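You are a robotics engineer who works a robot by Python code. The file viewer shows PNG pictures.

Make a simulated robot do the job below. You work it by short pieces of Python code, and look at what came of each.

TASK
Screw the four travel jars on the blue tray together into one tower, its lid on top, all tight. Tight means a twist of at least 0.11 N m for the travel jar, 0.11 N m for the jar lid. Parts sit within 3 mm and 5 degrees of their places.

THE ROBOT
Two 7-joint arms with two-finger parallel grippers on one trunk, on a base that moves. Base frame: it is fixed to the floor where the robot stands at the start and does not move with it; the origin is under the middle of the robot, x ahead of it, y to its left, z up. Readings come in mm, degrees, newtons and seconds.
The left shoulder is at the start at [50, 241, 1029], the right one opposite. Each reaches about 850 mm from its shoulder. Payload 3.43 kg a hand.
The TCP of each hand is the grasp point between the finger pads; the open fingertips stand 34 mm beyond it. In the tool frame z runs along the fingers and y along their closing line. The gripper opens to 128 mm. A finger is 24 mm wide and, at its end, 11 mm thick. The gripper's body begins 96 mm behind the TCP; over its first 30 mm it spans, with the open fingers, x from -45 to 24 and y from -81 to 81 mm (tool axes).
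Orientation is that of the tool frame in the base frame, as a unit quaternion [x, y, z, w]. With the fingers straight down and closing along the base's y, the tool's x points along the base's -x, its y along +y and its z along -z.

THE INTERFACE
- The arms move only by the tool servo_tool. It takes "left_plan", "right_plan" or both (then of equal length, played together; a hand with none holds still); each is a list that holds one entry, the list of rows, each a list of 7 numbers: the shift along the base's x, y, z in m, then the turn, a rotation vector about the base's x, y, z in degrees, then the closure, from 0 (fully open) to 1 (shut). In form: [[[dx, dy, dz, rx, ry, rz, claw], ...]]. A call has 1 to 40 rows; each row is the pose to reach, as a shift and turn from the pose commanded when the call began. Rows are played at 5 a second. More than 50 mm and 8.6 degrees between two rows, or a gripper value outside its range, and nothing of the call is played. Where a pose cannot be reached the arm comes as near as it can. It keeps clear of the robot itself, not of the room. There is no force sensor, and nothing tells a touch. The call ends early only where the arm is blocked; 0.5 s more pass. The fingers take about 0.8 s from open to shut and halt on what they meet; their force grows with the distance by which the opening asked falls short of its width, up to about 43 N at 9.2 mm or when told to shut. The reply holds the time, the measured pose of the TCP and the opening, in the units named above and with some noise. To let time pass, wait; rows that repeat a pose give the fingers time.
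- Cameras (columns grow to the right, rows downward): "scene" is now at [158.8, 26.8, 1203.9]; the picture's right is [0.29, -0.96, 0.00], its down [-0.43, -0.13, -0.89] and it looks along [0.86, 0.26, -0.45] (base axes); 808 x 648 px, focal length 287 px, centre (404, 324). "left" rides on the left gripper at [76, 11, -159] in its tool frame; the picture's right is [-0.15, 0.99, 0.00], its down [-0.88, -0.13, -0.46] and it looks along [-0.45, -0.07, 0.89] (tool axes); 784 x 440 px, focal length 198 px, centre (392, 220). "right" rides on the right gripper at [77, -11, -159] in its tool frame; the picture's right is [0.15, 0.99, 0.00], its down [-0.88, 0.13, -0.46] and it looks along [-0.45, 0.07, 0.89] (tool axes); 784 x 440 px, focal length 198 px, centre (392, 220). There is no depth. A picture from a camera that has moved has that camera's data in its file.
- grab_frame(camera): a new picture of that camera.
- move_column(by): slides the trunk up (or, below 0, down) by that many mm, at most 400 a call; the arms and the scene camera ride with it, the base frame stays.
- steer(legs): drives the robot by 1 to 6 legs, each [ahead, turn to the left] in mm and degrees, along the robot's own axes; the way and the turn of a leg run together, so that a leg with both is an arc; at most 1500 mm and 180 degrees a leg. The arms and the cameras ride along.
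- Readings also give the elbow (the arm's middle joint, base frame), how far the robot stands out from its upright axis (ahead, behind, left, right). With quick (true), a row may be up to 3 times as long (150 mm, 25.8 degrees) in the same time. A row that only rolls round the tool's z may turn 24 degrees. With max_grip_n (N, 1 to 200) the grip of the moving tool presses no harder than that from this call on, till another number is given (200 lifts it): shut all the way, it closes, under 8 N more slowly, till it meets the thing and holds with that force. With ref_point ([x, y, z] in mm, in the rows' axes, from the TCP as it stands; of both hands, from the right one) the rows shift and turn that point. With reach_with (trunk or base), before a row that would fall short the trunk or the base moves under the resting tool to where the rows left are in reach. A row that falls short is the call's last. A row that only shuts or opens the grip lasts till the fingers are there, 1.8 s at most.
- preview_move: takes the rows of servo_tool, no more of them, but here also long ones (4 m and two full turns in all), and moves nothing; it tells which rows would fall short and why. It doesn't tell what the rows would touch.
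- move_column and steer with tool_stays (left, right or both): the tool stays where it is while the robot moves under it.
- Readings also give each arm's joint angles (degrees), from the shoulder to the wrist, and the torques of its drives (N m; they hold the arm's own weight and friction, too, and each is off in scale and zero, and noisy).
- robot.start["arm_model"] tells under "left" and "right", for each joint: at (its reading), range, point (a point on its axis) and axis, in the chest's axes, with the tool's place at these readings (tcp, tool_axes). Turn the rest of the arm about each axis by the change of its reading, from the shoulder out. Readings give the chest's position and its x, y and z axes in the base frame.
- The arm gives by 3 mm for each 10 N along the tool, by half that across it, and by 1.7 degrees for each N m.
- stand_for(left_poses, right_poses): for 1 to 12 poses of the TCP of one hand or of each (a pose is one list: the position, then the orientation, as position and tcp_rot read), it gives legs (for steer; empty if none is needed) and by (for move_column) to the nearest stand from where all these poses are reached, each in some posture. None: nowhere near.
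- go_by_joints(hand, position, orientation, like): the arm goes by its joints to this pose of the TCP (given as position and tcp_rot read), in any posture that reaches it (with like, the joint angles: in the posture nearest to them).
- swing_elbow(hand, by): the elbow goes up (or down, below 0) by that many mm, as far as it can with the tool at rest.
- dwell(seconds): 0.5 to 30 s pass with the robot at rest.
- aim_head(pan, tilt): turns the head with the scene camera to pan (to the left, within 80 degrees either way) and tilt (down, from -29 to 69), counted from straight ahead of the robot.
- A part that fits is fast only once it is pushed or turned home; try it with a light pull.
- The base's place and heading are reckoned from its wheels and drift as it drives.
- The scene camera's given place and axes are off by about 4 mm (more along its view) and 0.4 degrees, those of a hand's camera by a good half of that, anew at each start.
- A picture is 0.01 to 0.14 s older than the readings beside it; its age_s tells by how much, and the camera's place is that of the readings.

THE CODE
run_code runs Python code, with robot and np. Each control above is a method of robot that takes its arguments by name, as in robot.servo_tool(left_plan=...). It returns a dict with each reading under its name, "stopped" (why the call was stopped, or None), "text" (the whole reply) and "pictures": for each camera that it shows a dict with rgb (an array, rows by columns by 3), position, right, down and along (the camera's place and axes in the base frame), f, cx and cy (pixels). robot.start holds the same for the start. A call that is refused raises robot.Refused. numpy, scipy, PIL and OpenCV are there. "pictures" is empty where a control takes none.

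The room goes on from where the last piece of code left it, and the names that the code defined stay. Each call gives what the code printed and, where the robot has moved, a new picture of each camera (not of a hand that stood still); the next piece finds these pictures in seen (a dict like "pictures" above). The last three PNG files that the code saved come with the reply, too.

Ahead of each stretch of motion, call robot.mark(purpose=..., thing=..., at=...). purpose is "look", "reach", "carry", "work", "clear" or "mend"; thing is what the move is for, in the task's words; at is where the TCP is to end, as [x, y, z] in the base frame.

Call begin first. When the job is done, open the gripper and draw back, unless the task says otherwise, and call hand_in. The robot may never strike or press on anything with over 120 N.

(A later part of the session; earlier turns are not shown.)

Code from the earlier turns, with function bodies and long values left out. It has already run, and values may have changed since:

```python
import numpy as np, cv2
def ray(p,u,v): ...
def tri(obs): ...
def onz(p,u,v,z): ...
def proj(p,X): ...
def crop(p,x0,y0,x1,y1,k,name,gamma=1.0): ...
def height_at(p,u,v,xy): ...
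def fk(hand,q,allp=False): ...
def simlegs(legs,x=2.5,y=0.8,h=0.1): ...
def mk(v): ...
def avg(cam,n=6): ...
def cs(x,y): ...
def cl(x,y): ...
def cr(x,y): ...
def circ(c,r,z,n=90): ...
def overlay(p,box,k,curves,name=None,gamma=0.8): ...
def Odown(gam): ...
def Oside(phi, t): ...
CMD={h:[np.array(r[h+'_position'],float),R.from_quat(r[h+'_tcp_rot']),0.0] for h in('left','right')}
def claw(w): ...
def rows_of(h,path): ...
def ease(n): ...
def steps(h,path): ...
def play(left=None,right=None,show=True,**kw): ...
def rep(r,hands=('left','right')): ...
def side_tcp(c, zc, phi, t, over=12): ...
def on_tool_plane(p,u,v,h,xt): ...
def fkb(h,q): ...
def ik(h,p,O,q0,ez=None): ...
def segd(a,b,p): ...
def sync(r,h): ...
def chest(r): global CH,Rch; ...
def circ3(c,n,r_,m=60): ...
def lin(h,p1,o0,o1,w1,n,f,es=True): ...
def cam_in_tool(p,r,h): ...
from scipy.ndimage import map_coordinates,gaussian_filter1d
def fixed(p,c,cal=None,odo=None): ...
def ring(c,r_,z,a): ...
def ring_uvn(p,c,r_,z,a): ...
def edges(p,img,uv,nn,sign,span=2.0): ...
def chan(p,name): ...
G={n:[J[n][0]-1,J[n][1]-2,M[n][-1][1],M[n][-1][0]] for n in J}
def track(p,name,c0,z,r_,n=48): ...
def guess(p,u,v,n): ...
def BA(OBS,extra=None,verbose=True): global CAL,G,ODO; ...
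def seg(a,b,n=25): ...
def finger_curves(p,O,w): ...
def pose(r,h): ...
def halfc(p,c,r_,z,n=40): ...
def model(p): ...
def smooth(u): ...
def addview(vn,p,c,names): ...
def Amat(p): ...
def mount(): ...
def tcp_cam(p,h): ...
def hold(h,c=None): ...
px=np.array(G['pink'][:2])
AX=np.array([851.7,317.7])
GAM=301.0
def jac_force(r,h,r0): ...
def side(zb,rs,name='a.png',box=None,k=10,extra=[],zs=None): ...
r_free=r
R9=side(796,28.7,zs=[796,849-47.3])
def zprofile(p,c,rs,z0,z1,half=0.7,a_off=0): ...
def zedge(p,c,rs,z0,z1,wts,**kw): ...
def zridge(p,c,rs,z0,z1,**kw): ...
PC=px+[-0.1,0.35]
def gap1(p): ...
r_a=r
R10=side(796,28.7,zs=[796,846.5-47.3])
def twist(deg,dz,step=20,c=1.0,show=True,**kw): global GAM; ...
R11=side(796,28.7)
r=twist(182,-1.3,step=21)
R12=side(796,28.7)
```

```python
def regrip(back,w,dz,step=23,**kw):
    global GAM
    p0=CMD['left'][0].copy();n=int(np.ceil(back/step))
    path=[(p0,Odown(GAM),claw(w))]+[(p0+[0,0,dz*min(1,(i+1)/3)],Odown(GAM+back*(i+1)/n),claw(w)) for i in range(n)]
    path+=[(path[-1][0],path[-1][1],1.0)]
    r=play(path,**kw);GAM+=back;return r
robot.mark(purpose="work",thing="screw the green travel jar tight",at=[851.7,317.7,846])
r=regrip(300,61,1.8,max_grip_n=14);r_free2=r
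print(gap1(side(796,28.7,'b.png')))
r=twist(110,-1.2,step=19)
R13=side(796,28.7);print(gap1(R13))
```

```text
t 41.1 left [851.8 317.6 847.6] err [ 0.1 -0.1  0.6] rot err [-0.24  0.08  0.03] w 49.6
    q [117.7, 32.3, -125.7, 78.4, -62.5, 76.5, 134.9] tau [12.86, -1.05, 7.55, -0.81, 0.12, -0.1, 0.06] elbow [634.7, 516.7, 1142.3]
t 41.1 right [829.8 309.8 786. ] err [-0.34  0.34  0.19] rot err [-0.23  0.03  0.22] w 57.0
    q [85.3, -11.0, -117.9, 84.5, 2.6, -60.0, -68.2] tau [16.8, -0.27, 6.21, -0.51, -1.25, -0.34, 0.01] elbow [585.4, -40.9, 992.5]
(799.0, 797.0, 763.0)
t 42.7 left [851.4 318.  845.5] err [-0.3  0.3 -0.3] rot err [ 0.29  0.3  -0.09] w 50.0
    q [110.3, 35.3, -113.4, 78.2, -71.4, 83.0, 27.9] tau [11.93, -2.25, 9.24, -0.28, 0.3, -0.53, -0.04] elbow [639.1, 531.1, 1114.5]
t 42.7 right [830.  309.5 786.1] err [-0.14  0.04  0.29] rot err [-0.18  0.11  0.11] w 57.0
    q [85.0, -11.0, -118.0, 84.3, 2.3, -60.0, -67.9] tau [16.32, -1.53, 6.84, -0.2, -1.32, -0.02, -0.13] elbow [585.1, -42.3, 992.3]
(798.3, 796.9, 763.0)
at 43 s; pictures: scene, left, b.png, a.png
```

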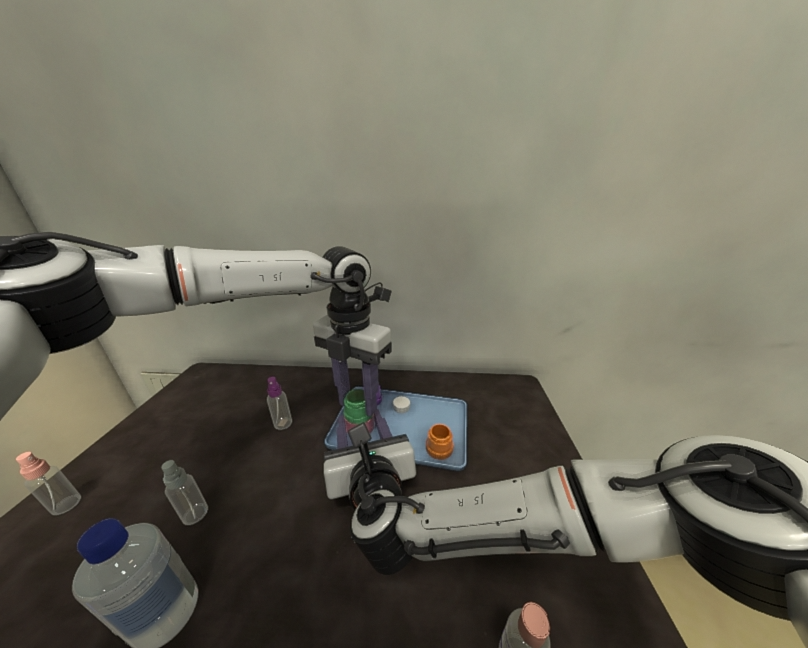

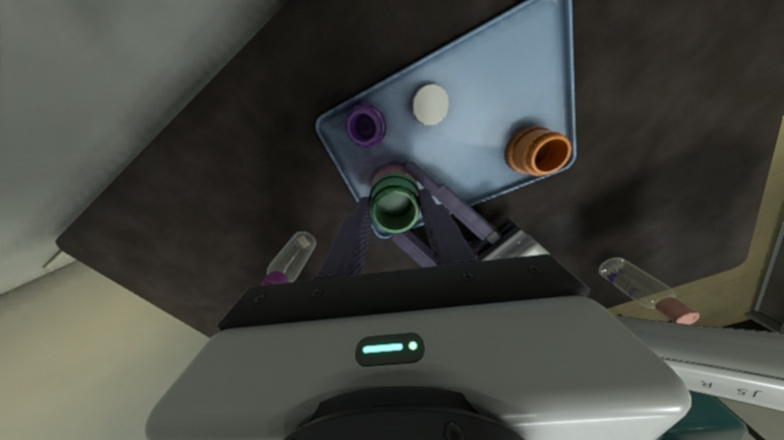

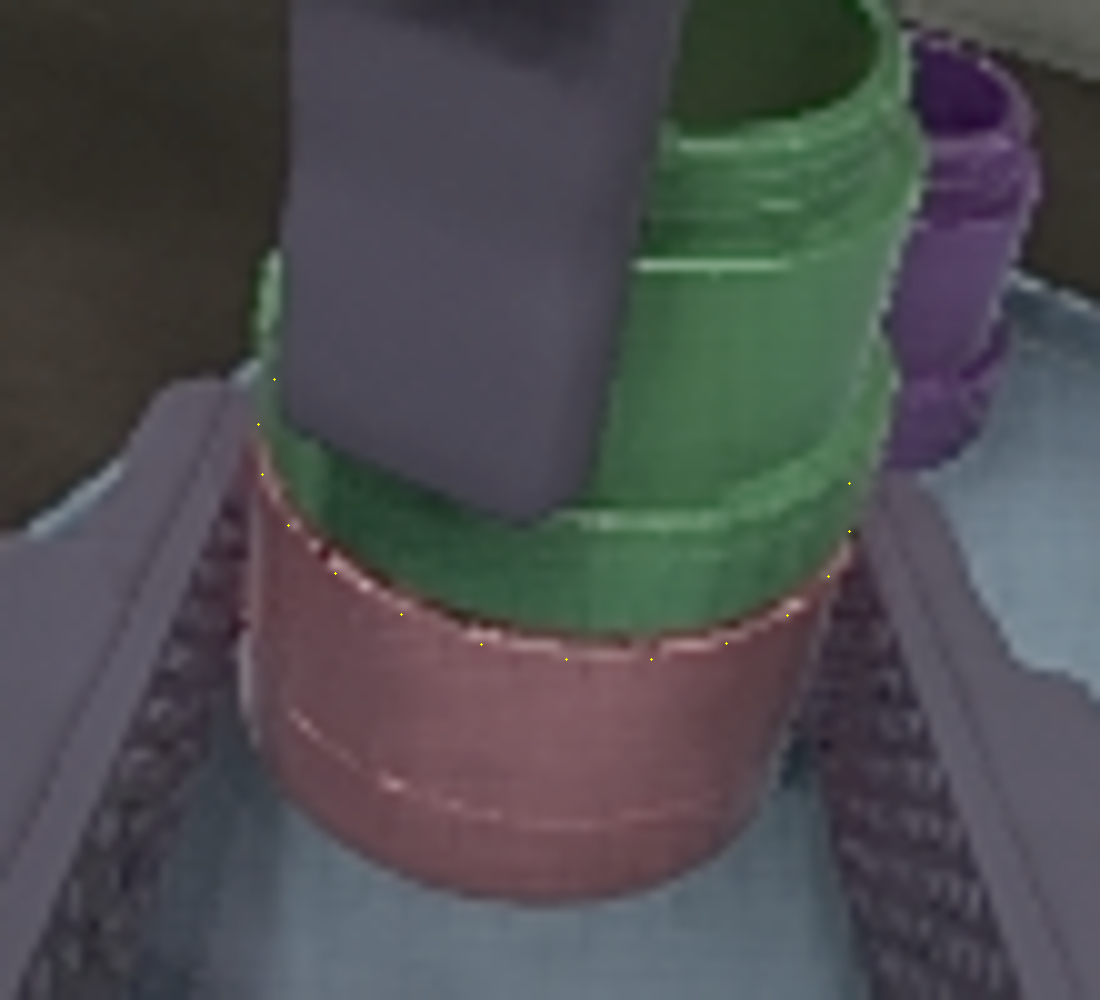

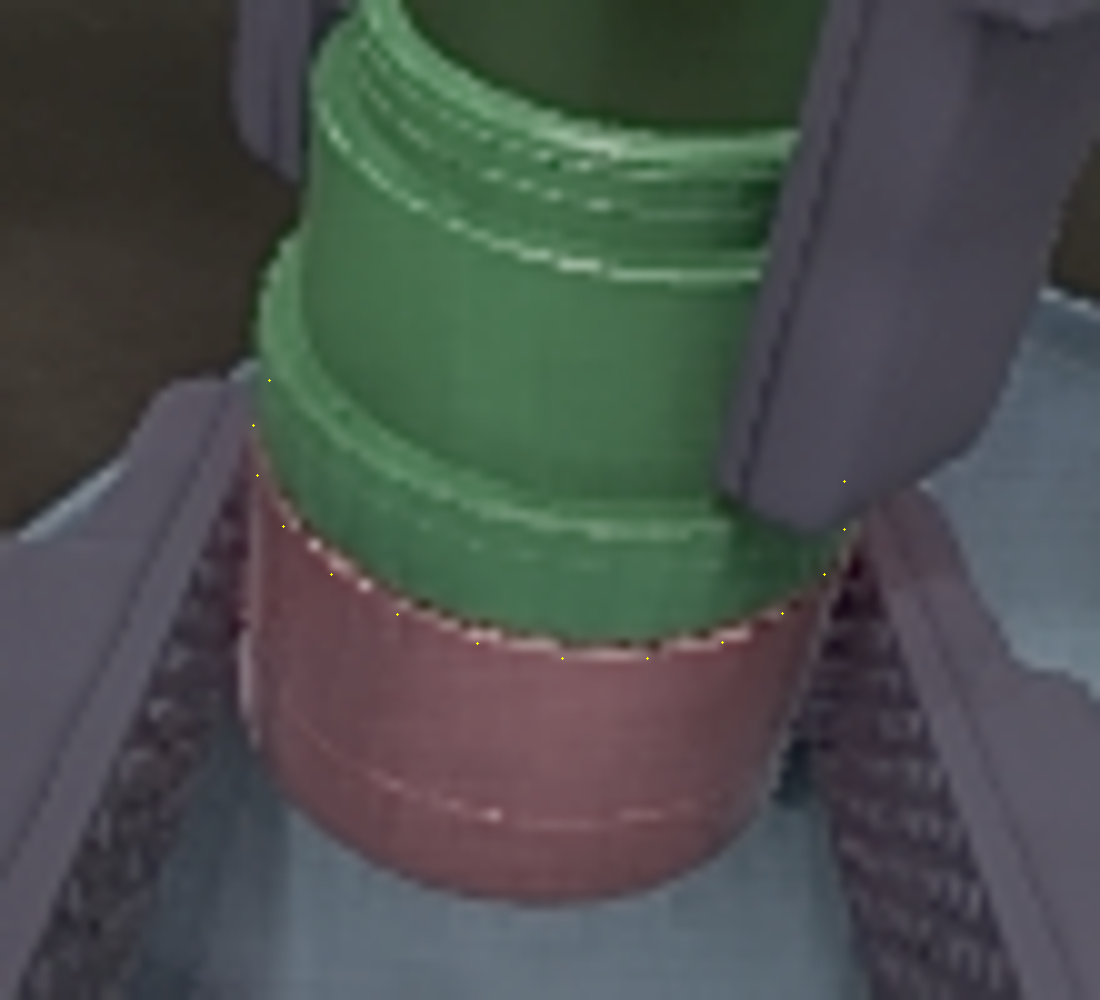

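```python
for i in range(3):
    r=twist(45,-0.35,step=15,show=False)
    t7=r['left_joint torques'][6]
    print('gam',GAM,'left tau',r['left_joint torques'],'right tau',r['right_joint torques'],'w',r['left_grip_width'],'q7',r['left_joint angles'][6])
    Rn=side(796,28.7);print(gap1(Rn))
    if t7<-0.17: break
rep(r)
```

```text
gam 114.0 left tau [11.45, -0.75, 8.31, 0.28, 0.2, -0.2, 0.05] right tau [16.89, -1.31, 6.9, -0.7, -1.43, -0.19, 0.05] w 50.0 q7 -16.5
(797.8, 796.8, 762.9)
gam 69.0 left tau [10.85, -1.45, 7.58, 0.4, 0.38, 0.01, -0.13] right tau [17.37, -0.55, 6.66, -1.11, -1.65, -0.11, 0.1] w 50.0 q7 -61.1
(797.4, 796.6, 763.0)
gam 24.0 left tau [12.23, -0.41, 8.91, 0.44, 0.07, 0.06, -0.29] right tau [17.62, 0.04, 6.26, -0.54, -1.28, -0.16, -0.09] w 50.2 q7 -105.5
(796.1, 795.3, 761.6)
t 46.0 left [851.9 318.  843.7] err [ 0.2   0.3  -1.05] rot err [-0.02  0.11  0.24] w 50.2
    q [104.8, 37.0, -104.0, 78.3, -77.4, 87.7, -105.5] tau [12.23, -0.41, 8.91, 0.44, 0.07, 0.06, -0.29] elbow [646.7, 539.4, 1089.7]
t 46.0 right [829.7 309.8 786.1] err [-0.44  0.34  0.29] rot err [-0.2   0.08 -0.64] w 57.0
    q [85.2, -11.3, -117.7, 84.4, 3.0, -60.8, -68.3] tau [17.62, 0.04, 6.26, -0.54, -1.28, -0.16, -0.09] elbow [587.4, -37.6, 992.0]
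at 46 s; pictures: scene, left, a.png
```

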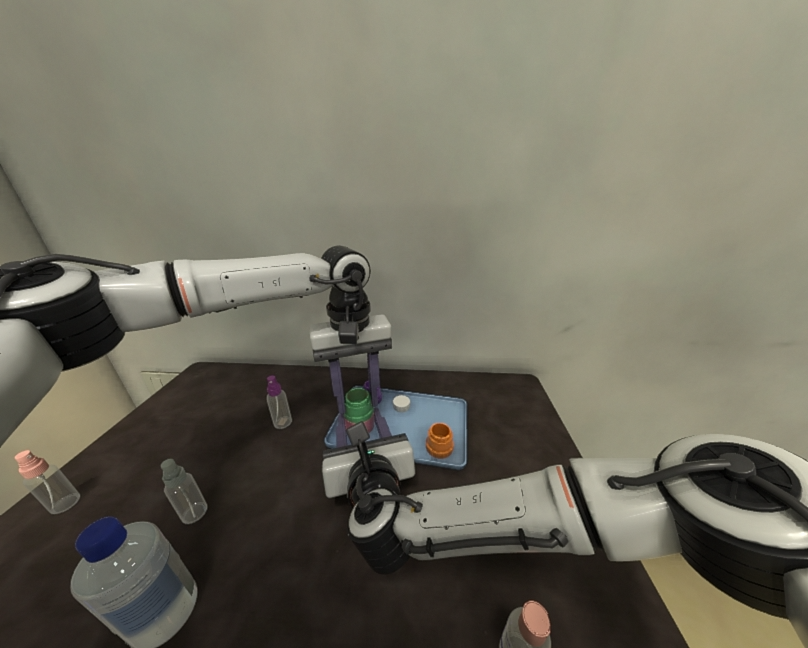

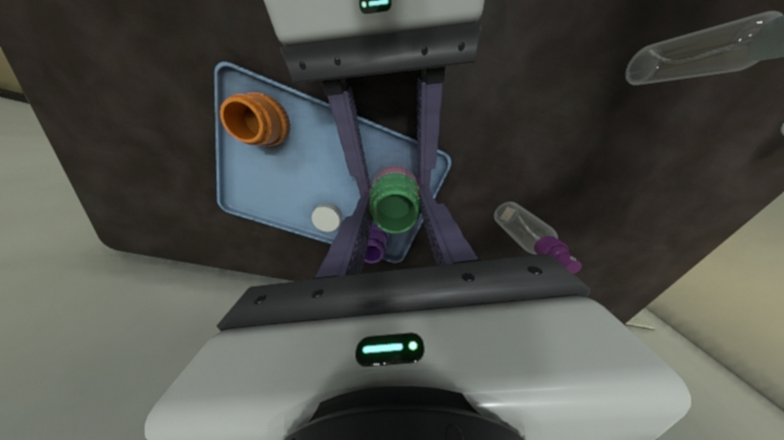

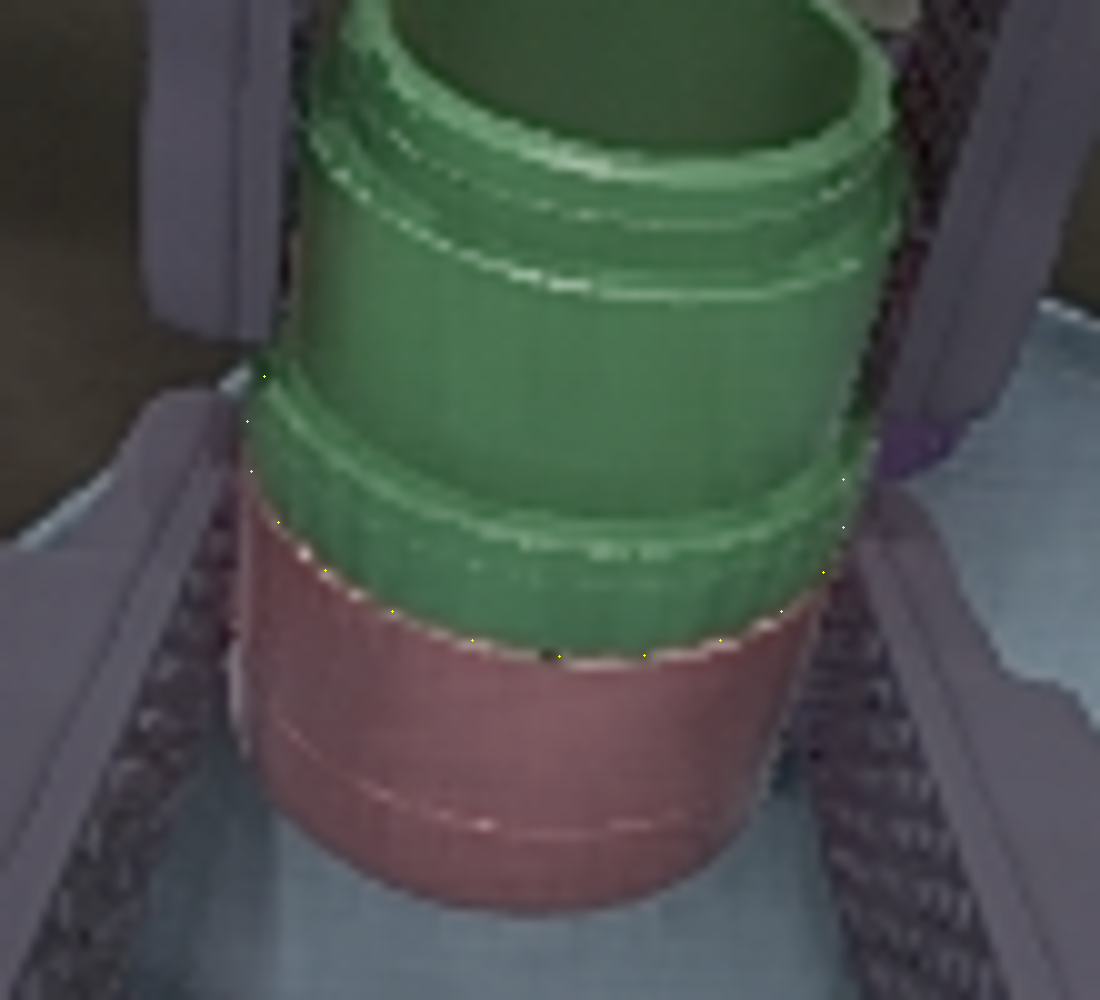

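```python
TIGHT={'green':r['left_joint torques'][6]}
def fetch_path(target,zg,zup,gam1,w_open,w_grasp,n=20,t_xy=(0.2,0.72),t_up=0.3,t_dn=0.62,t_roll=(0.0,0.92)):
    p0=CMD['left'][0].copy();path=[(p0,Odown(GAM),claw(w_open))];tx=np.array(target[:2])
    for i in range(n):
        uu=(i+1)/n
        xy=p0[:2]+(tx-p0[:2])*smooth((uu-t_xy[0])/(t_xy[1]-t_xy[0]))
        z=p0[2]+(zup-p0[2])*smooth(uu/t_up)+(zg-zup)*smooth((uu-t_dn)/(1-t_dn))
        v=np.clip((uu-t_roll[0])/(t_roll[1]-t_roll[0]),0,1);k=0.5*v+0.5*smooth(v)
        path.append((np.r_[xy,z],Odown(GAM+(gam1-GAM)*k),claw(w_open+(w_grasp-w_open)*smooth((uu-0.3)/0.3))))
    return path
def show(path):
    for p,O,c in path: print(p.round(),round(float(np.degrees(np.arctan2(*(-O.as_matrix()[[1,0],0]))))%360),round(128*(1-c)),end=' | ')
    print()
chest(r)
q,e=ik('left',np.r_[G['orange'][:2],811.5],Odown(280),np.array([112,10,-125,71,-58,70,150.]),1125);print(q.round(),e)
path=fetch_path(G['orange'],811.5,892,280,61,57)
show(path);print(steps('left',path))
pv=robot.preview_move(left_plan=[rows_of('left',path)]);print(pv['text'])
```

```text
[ 111.   12. -121.   72.  -62.   73.  161.] 9.194318580597234e-05
[852. 318. 845.] 24 61 | [852. 318. 848.] 32 61 | [852. 318. 857.] 42 61 | [852. 318. 868.] 54 61 | [852. 318. 880.] 67 61 | [851. 314. 888.] 82 61 | [848. 302. 892.] 98 61 | [844. 286. 892.] 114 61 | [840. 266. 892.] 131 60 | [835. 243. 892.] 149 59 | [829. 221. 892.] 166 58 | [824. 200. 892.] 183 57 | [820. 181. 892.] 200 57 | [817. 168. 891.] 216 57 | [816. 161. 883.] 231 57 | [815. 160. 870.] 245 57 | [815. 160. 855.] 257 57 | [815. 160. 839.] 268 57 | [815. 160. 825.] 277 57 | [815. 160. 815.] 280 57 | [815. 160. 812.] 280 57 | 
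(np.float64(23.2), np.float64(17.4))
every row is in reach
at 46 s; pictures: scene
```

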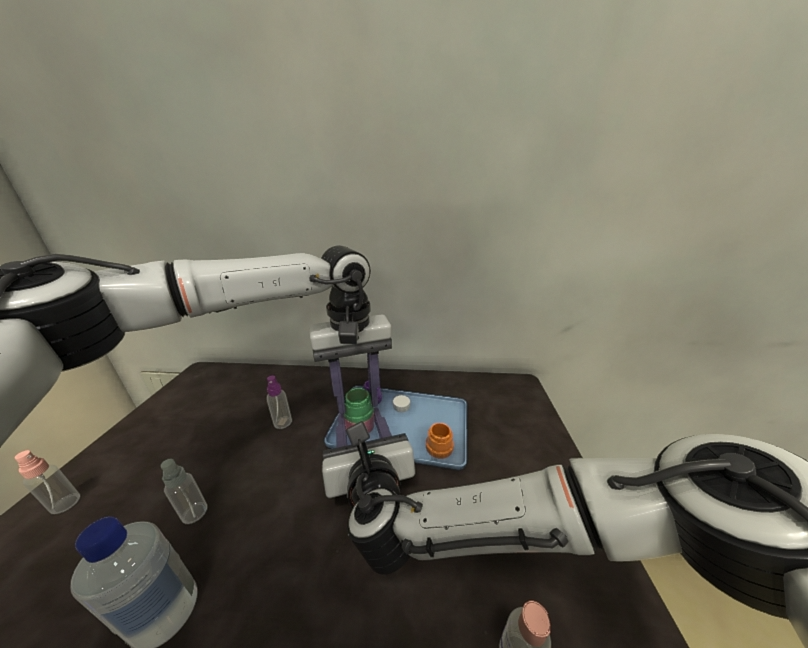

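```python
robot.mark(purpose="reach",thing="orange travel jar",at=[815.3,160,811.5])
r=play(path);GAM=280.0
def inhand(name,zrim,k=8,fn='a.png',r_=None):
    Lp=avg('left');p=fixed(Lp,'left');tc,Oc=tcp_cam(Lp,'left')
    # work in the camera's own tool pose, so that pose noise drops out
    z=tc[2]+(zrim-CMD['left'][0][2])
    t=track(p,name,tc[:2],z,G[name][3] if r_ is None else r_)
    off=Oc.inv().apply(np.r_[t['x'][:2]-tc[:2],0])
    overlay(p,(330,150,460,260),k,[circ(t['x'],t['x'][2],z),circ(tc,1,z,12)],fn,0.7)
    print(name,'offset in tool x,y',off[:2],'in base',t['x'][:2]-tc[:2],'r',round(t['x'][2],2),'frac',t['frac'])
    return off[:2]
inhand('orange',804.5)
print(gap1(side(796,28.7,'b.png')))
```

```text
Traceback (most recent call last):
  File "code42", line 3, in <module>
    r=play(path);GAM=280.0
  File "code12", line 11, in play
    r=robot.servo_tool(**args,**kw)
Refused: row 3 steps farther than a row can; nothing moved
at 46 s; pictures: scene
```

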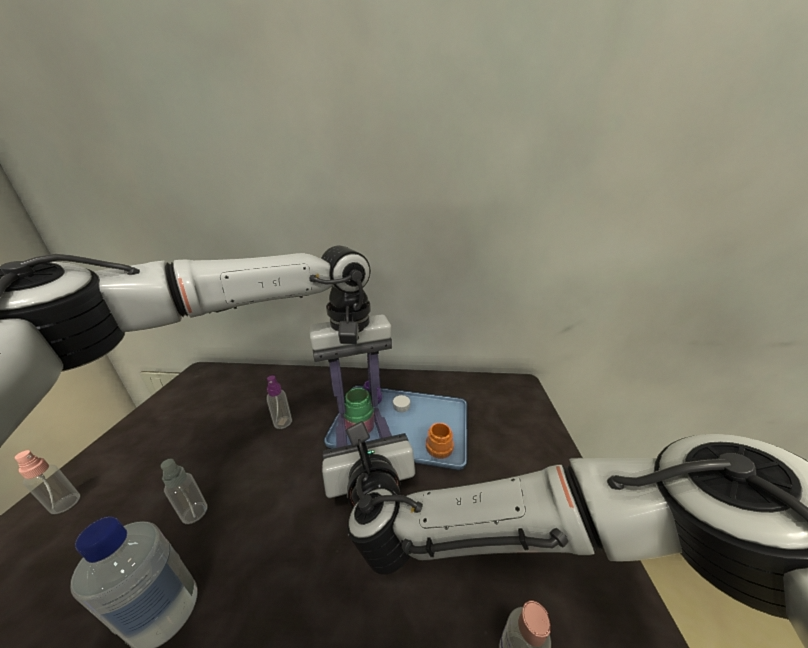

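```python
def fetch_path(target,zg,zup,gam1,w_open,w_grasp,nmin=16,t_xy=(0.22,0.7),t_up=0.3,t_dn=0.62):
    p0=CMD['left'][0].copy();path=[(p0,Odown(GAM),claw(w_open))];tx=np.array(target[:2])
    n=max(nmin,int(np.ceil(abs(gam1-GAM)/8.4)))
    for i in range(n):
        uu=(i+1)/n
        xy=p0[:2]+(tx-p0[:2])*smooth((uu-t_xy[0])/(t_xy[1]-t_xy[0]))
        z=p0[2]+(zup-p0[2])*smooth(uu/t_up)+(zg-zup)*smooth((uu-t_dn)/(1-t_dn))
        path.append((np.r_[xy,z],Odown(GAM+(gam1-GAM)*uu),claw(w_open+(w_grasp-w_open)*smooth((uu-0.3)/0.3))))
    return path
def inhand(name,zrim,k=8,fn='a.png',r_=None):
    Lp=avg('left');p=fixed(Lp,'left');tc,Oc=tcp_cam(Lp,'left')
    z=tc[2]+(zrim-CMD['left'][0][2])
    t=track(p,name,tc[:2],z,G[name][3] if r_ is None else r_)
    off=Oc.inv().apply(np.r_[t['x'][:2]-tc[:2],0])
    overlay(p,(330,150,460,260),k,[circ(t['x'],t['x'][2],z),circ(tc,1,z,12)],fn,0.7)
    print(name,'offset in tool x,y',off[:2],'in base',t['x'][:2]-tc[:2],'r',round(t['x'][2],2),'frac',t['frac'])
    return off[:2]
path=fetch_path(G['orange'],811.5,892,280,61,57);print(len(path),steps('left',path))
robot.mark(purpose="reach",thing="orange travel jar",at=[815.3,160,811.5])
r=play(path);GAM=280.0
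inhand('orange',804.5)
print(gap1(side(796,28.7,'b.png')))
```

```text
32 (np.float64(16.3), np.float64(8.3))
t 53.2 left [815.5 160.9 810.2] err [ 0.16  0.93 -1.3 ] rot err [-0.16 -0.01  0.3 ] w 57.1
    q [114.5, 8.8, -128.6, 72.1, -53.7, 68.4, 158.6] tau [13.4, 0.49, 6.4, -1.14, 0.2, -0.14, 0.07] elbow [652.9, 391.4, 1143.2]
t 53.2 right [829.8 309.8 786.1] err [-0.34  0.34  0.29] rot err [-0.2   0.11 -0.05] w 57.0
    q [85.0, -11.1, -118.0, 84.3, 2.4, -60.1, -68.0] tau [16.98, -0.61, 6.34, -0.53, -1.11, -0.3, -0.02] elbow [584.5, -39.4, 993.5]
orange offset in tool x,y [-1.44  0.08] in base [ 0.33 -1.41] r 15.61 frac 0.875
(795.2, 794.4, 760.5)
at 53 s; pictures: scene, left, a.png, b.png
```

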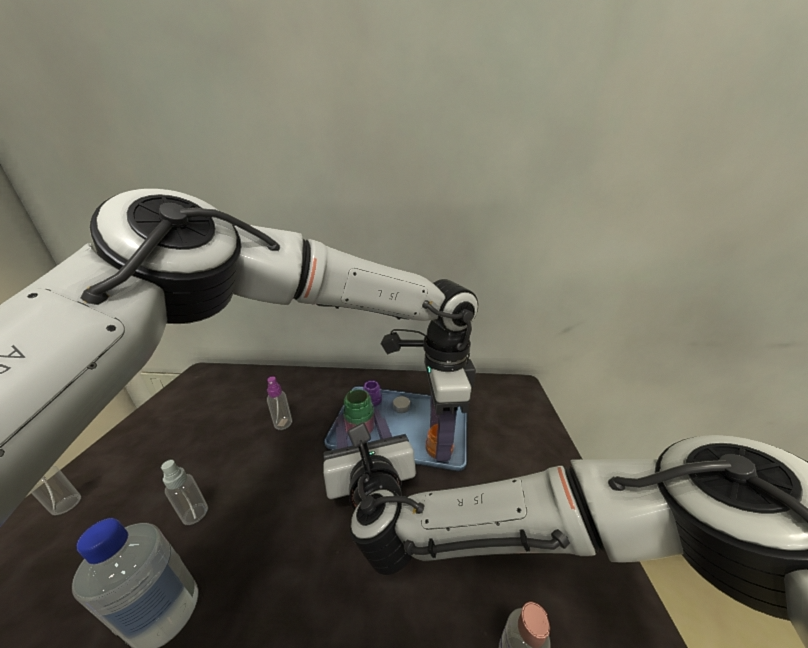

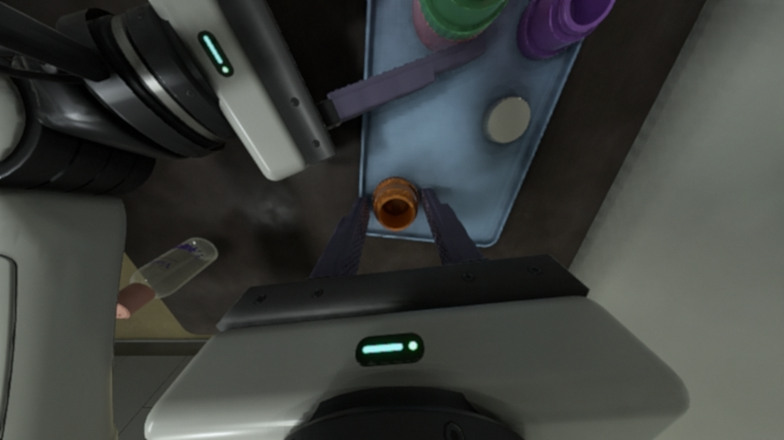

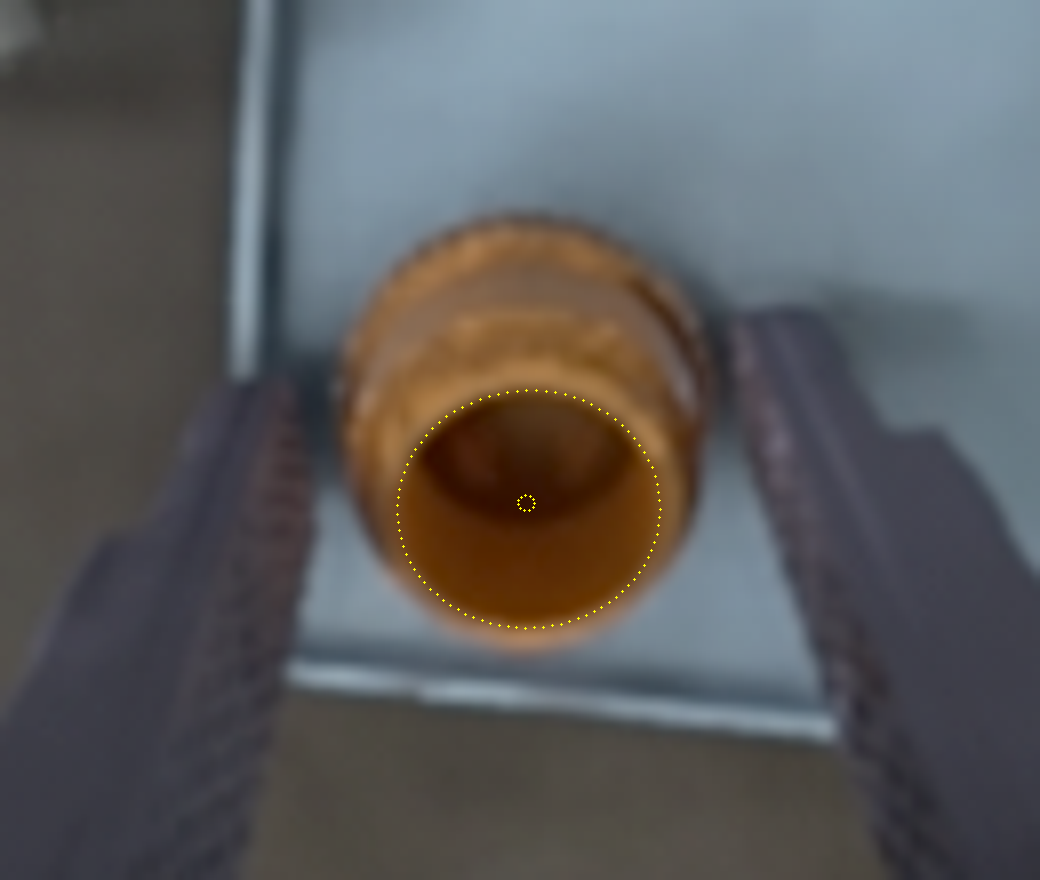

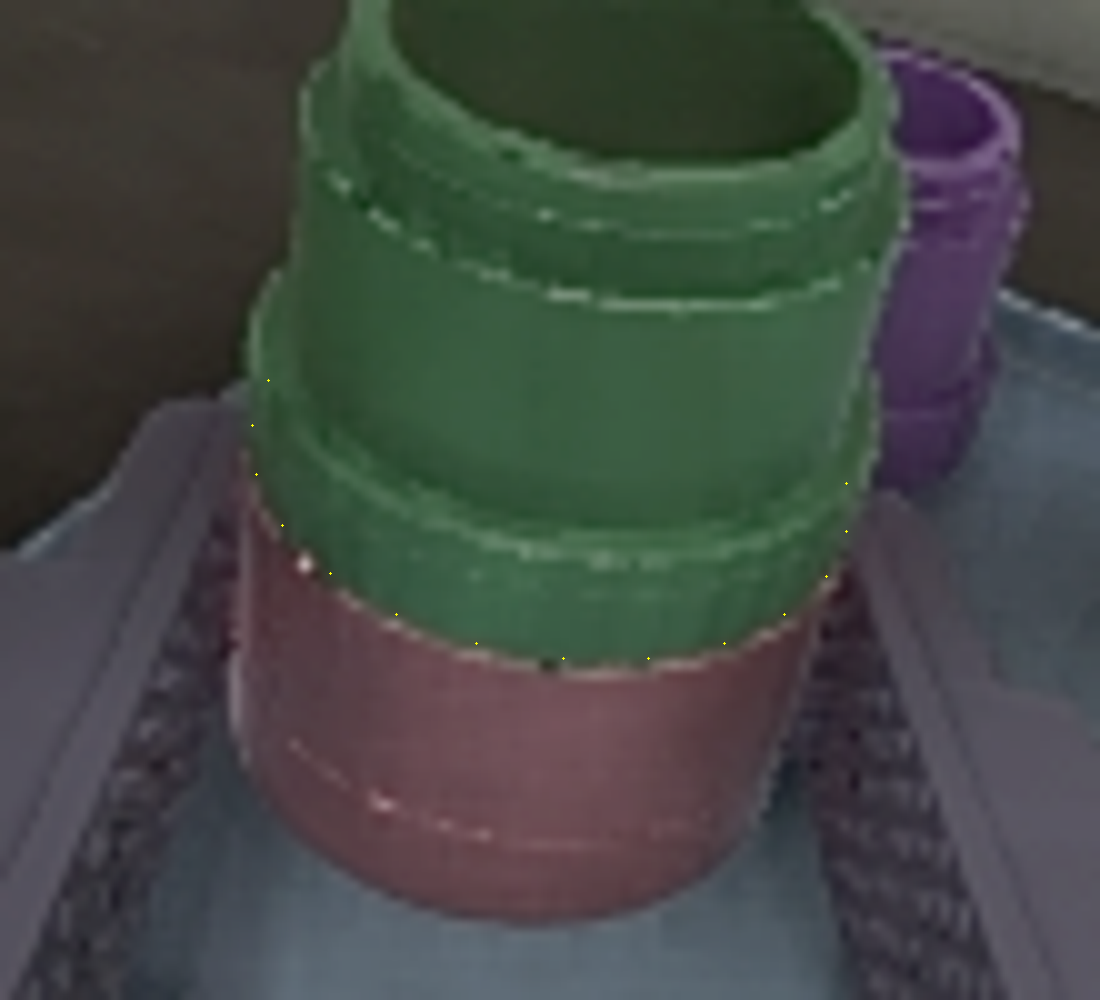

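```python
pg=CMD['left'][0]+[0.25,-1.2,0]
robot.mark(purpose="reach",thing="orange travel jar",at=pg.tolist())
r=play([(pg,Odown(GAM),claw(52)),(pg,Odown(GAM),1.0)],max_grip_n=14)
off=inhand('orange',804.8)
def carry_path(target,zup,zend,gam1,n=14,t_up=0.42,t_xy=(0.25,0.92)):
    p0=CMD['left'][0].copy();path=[];tx=np.array(target[:2])
    for i in range(n):
        uu=(i+1)/n;k=smooth((uu-t_xy[0])/(t_xy[1]-t_xy[0]))
        z=p0[2]+(zup-p0[2])*smooth(uu/t_up)+(zend-zup)*smooth((uu-0.72)/0.28)
        path.append((np.r_[p0[:2]+(tx-p0[:2])*k,z],Odown(GAM+(gam1-GAM)*k),1.0))
    return path
if 40<r['left_grip_width']<46:
    path=carry_path(AX,905,897,300);show(path);print(steps('left',path))
    robot.mark(purpose="carry",thing="orange travel jar onto the green travel jar",at=[851.7,317.7,897])
    r=play(path);GAM=300.0;r_free=r
    off=inhand('orange',897-6.7)
    RH=fixed(R9,'right')   # the holding hand stands still: keep one camera pose for it
    def rview():
        p=dict(RH);p['rgb']=avg('right',4)['rgb'];return p
    p=rview();zb=897-47.3
    overlay(p,(345,80,465,200),9,[halfc(p,PC,25,830,20),halfc(p,PC,19.6,837.3,20),halfc(p,PC,25.2,zb,20),halfc(p,PC,25.2,zb+10,20)],'b.png',0.7)
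```

```text
t 54.8 left [816.1 159.7 811.3] err [ 0.51  0.93 -0.2 ] rot err [-0.   -0.   -0.02] w 43.1
    q [114.4, 8.6, -128.5, 71.8, -53.7, 68.6, 158.1] tau [13.34, 0.73, 6.31, -1.33, 0.18, -0.1, 0.06] elbow [651.2, 394.0, 1148.9]
t 54.8 right [829.8 309.8 786.1] err [-0.34  0.34  0.29] rot err [-0.2   0.11 -0.05] w 57.0
    q [85.0, -11.1, -118.0, 84.3, 2.4, -60.1, -68.0] tau [16.82, -0.61, 6.38, -0.85, -1.12, -0.33, -0.01] elbow [584.5, -39.4, 993.5]
orange offset in tool x,y [ 0.57 -0.35] in base [-0.44  0.5 ] r 15.61 frac 0.7083333333333334
[816. 159. 819.] 280 0 | [816. 159. 837.] 280 0 | [816. 159. 860.] 280 0 | [816. 160. 882.] 280 0 | [818. 170. 899.] 281 0 | [822. 187. 905.] 284 0 | [827. 209. 905.] 286 0 | [833. 233. 905.] 289 0 | [838. 259. 905.] 293 0 | [844. 282. 905.] 296 0 | [848. 301. 904.] 298 0 | [851. 314. 901.] 300 0 | [852. 318. 898.] 300 0 | [852. 318. 897.] 300 0 | 
(np.float64(25.9), np.float64(3.2))
t 58.1 left [851.5 319.1 898.2] err [-0.2  1.4  1.2] rot err [ 0.1  -0.06  0.16] w 43.1
    q [125.7, 28.9, -131.8, 76.0, -54.2, 78.6, 162.5] tau [12.51, -1.95, 7.29, -1.7, 0.19, -0.03, -0.01] elbow [620.6, 507.1, 1182.3]
t 58.1 right [829.8 309.7 786. ] err [-0.34  0.24  0.19] rot err [-0.14  0.12 -0.14] w 57.0
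    q [85.1, -11.1, -118.0, 84.3, 2.4, -60.1, -68.0] tau [17.09, -0.92, 6.3, -0.86, -1.05, -0.34, 0.01] elbow [584.5, -39.4, 993.5]
orange offset in tool x,y [-0.51 -0.24] in base [ 0.05 -0.56] r 16.52 frac 0.5
at 58 s; pictures: scene, left, a.png, b.png
```

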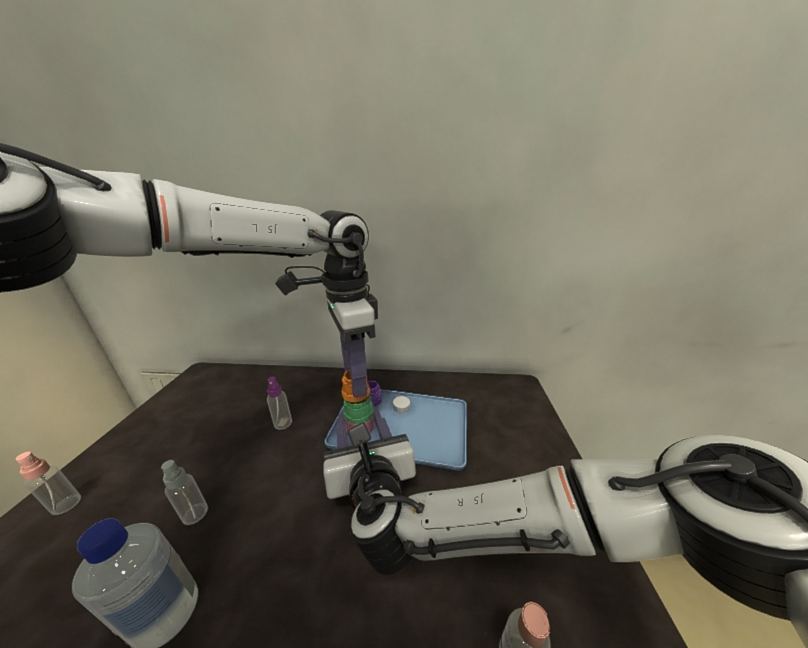

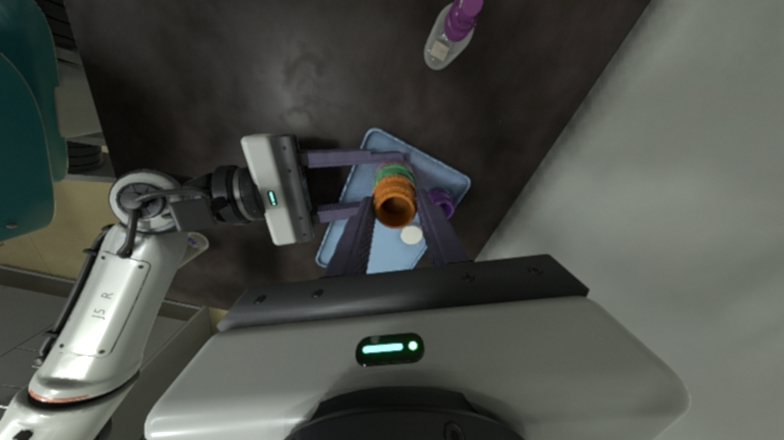

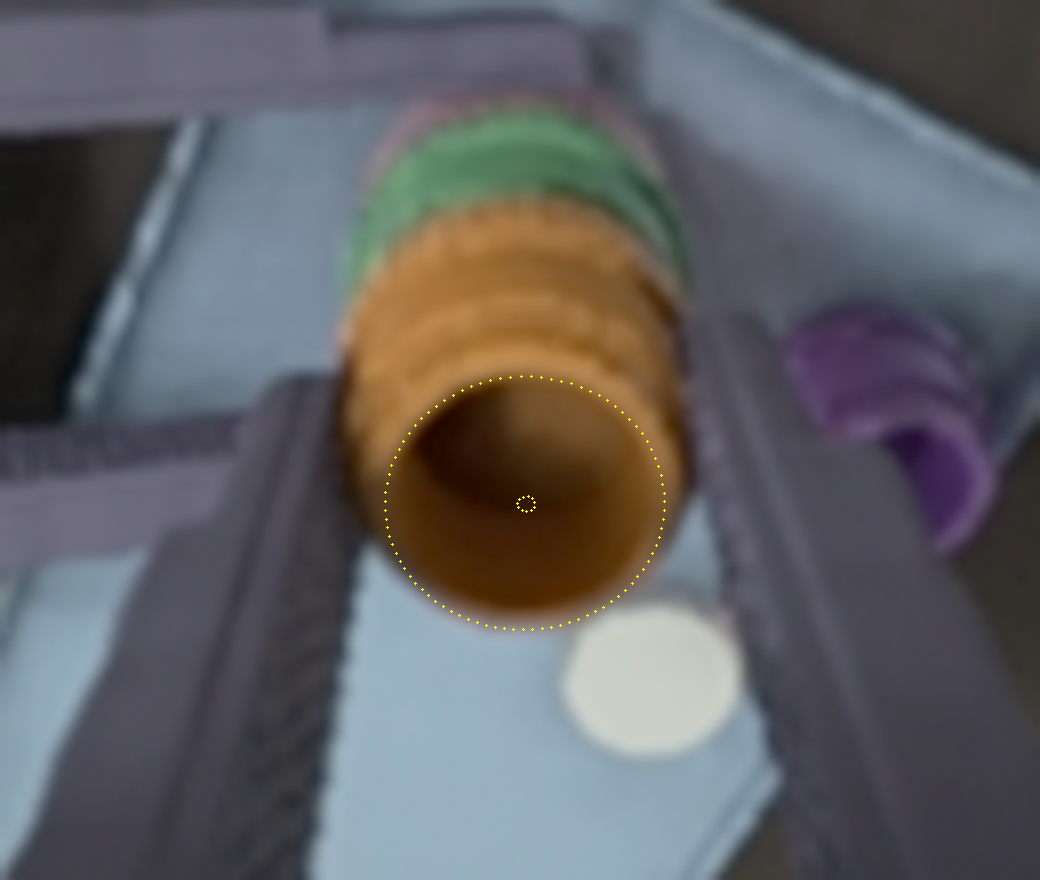

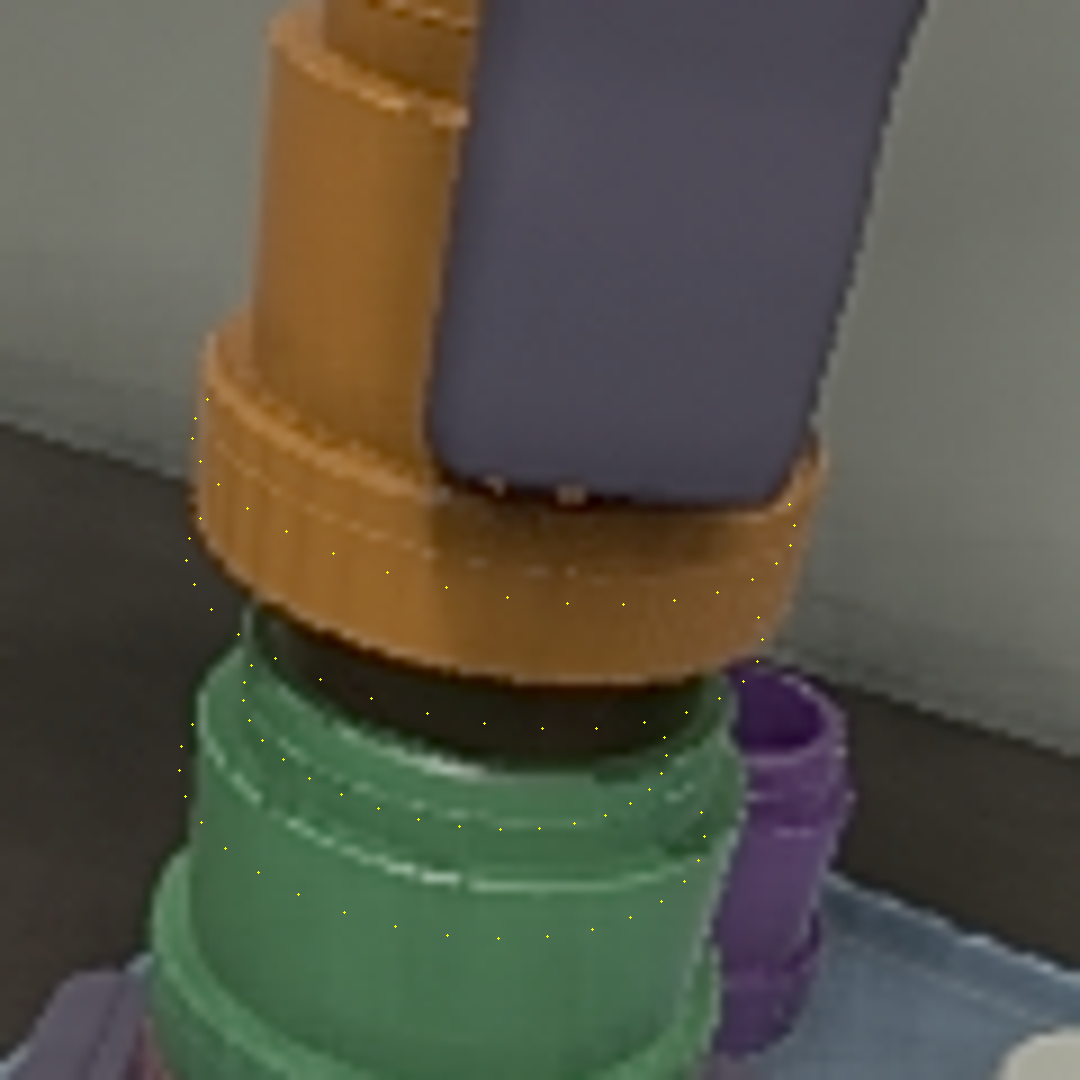

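```python
RH=dict(R9)
p=rview();zb=897-47.3
overlay(p,(345,80,465,250),7,[halfc(p,PC,28.7,796.9,20),halfc(p,PC,25,830,20),halfc(p,PC,19.6,837.3,20),halfc(p,PC,25.2,zb,20),halfc(p,PC,25.2,zb+10,20)],'b.png',0.7)
def silh(p,c,rs,z0,z1,wts,sides=(1,-1),span=3.0):
    # lateral offsets (mm, outward) of a cylinder's two outline edges against the model
    v=np.array(c[:2])-p['position'][:2];D=np.linalg.norm(v);a0=np.arctan2(-v[1],-v[0]);out=[]
    im=p['rgb'].astype(float)@np.array(wts,float)
    for sg in sides:
        a=a0+sg*np.arccos(rs/D);dr=np.arange(-span,span,0.05);zs=np.linspace(z0,z1,12)
        X=np.array([[[c[0]+(rs+d)*np.cos(a),c[1]+(rs+d)*np.sin(a),z] for z in zs] for d in dr]);uv=proj(p,X)
        pr=map_coordinates(im,[uv[...,1]-.5,uv[...,0]-.5],order=3).mean(1)
        g=-gaussian_filter1d(pr,8,order=1,mode='nearest');out.append(round(float(dr[g.argmax()]),2))
    return out
print('right,left edge: orange skirt',silh(p,PC,25.2,zb+1,zb+9,(1,0,-1)),'green body',silh(p,PC,25,815,828,(-.5,1,-.5)))
print('orange bottom',zedge(p,PC,25.2,843,856,(1,0,-1)),'green shoulder',zridge(p,PC,25,825,833))
Lp=avg('left');pl=fixed(Lp,'left');tc=tcp_cam(Lp,'left')[0]
print('left cam: orange skirt',silh(pl,tc,25.2,tc[2]-46,tc[2]-40,(1,0,-1)),'green skirt',silh(pl,tc,28.7,tc[2]-897+798,tc[2]-897+806,(-.5,1,-.5)))
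```

```text
right,left edge: orange skirt [-0.65, 1.4] green body [1.2, 0.45]
orange bottom 849.5 green shoulder 831.4
left cam: orange skirt [0.45, -2.3] green skirt [-0.2, 0.6]
at 58 s; pictures: b.png
```

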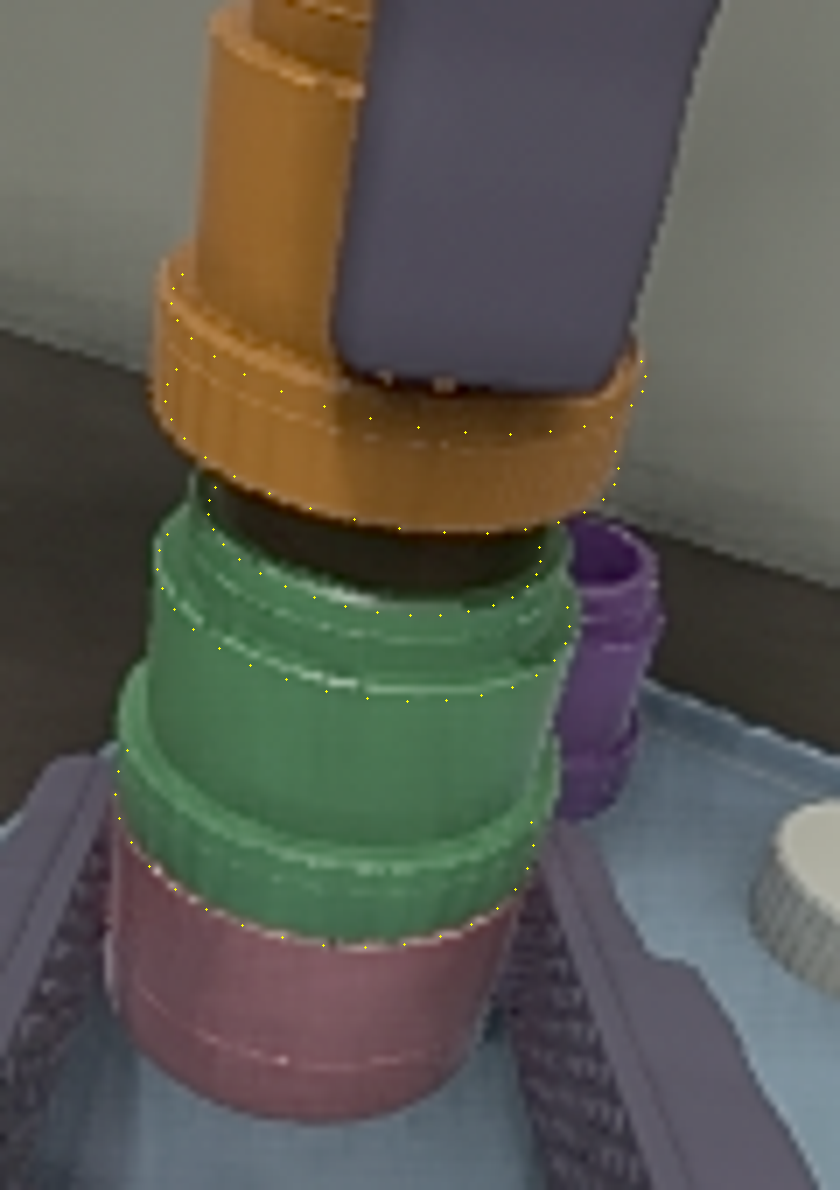

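```python
A2=AX+np.array([0.375,-0.927])*1.0
path=[(np.r_[A2,z],Odown(GAM),1.0) for z in (894,890,886.5,884,882.5,881.5)]
robot.mark(purpose="carry",thing="orange travel jar onto the green travel jar",at=[852,317,881.5])
r=play(path);print('force',jac_force(r,'left',r_free))
def gap2(p,rs,zs,wts): return zedge(p,PC,rs,zs-2,zs+12,wts),zridge(p,PC,rs,zs-4,zs+1.5)
def look(rs,zs,wts,fn='a.png'):
    p=rview();uv=proj(p,np.r_[PC,zs]);y0=max(0,int(uv[1])-55);box=(int(uv[0])-60,y0,int(uv[0])+60,y0+110)
    overlay(p,box,9,[halfc(p,PC,rs,zs,14)],fn,0.7);print('skirt bottom, shoulder',gap2(p,rs,zs,wts));return p
p=look(25.5,831,(1,-1,0))
print('right,left edge: orange skirt',silh(p,PC,25.2,838,845,(1,0,-1)),'green body',silh(p,PC,25,815,828,(-.5,1,-.5)))
```

```text
t 59.4 left [851.2 317.2 883.7] err [-0.88  0.43  2.2 ] rot err [-0. -0. -0.] w 43.1
    q [124.5, 29.0, -132.1, 76.6, -54.8, 77.0, 162.8] tau [10.66, -1.58, 6.27, -0.85, 0.15, -0.18, 0.05] elbow [624.4, 505.6, 1174.5]
t 59.4 right [829.6 309.9 786. ] err [-0.54  0.44  0.19] rot err [-0.2   0.11 -0.05] w 57.0
    q [85.0, -11.1, -118.0, 84.3, 2.3, -60.1, -68.0] tau [17.67, -0.79, 6.51, -0.79, -1.14, -0.35, 0.01] elbow [584.5, -39.4, 993.5]
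force [ 0.52 -0.28 -4.51]
skirt bottom, shoulder (836.2, 831.6)
right,left edge: orange skirt [0.9, -0.0] green body [1.35, 0.35]
at 59 s; pictures: scene, left, a.png
```

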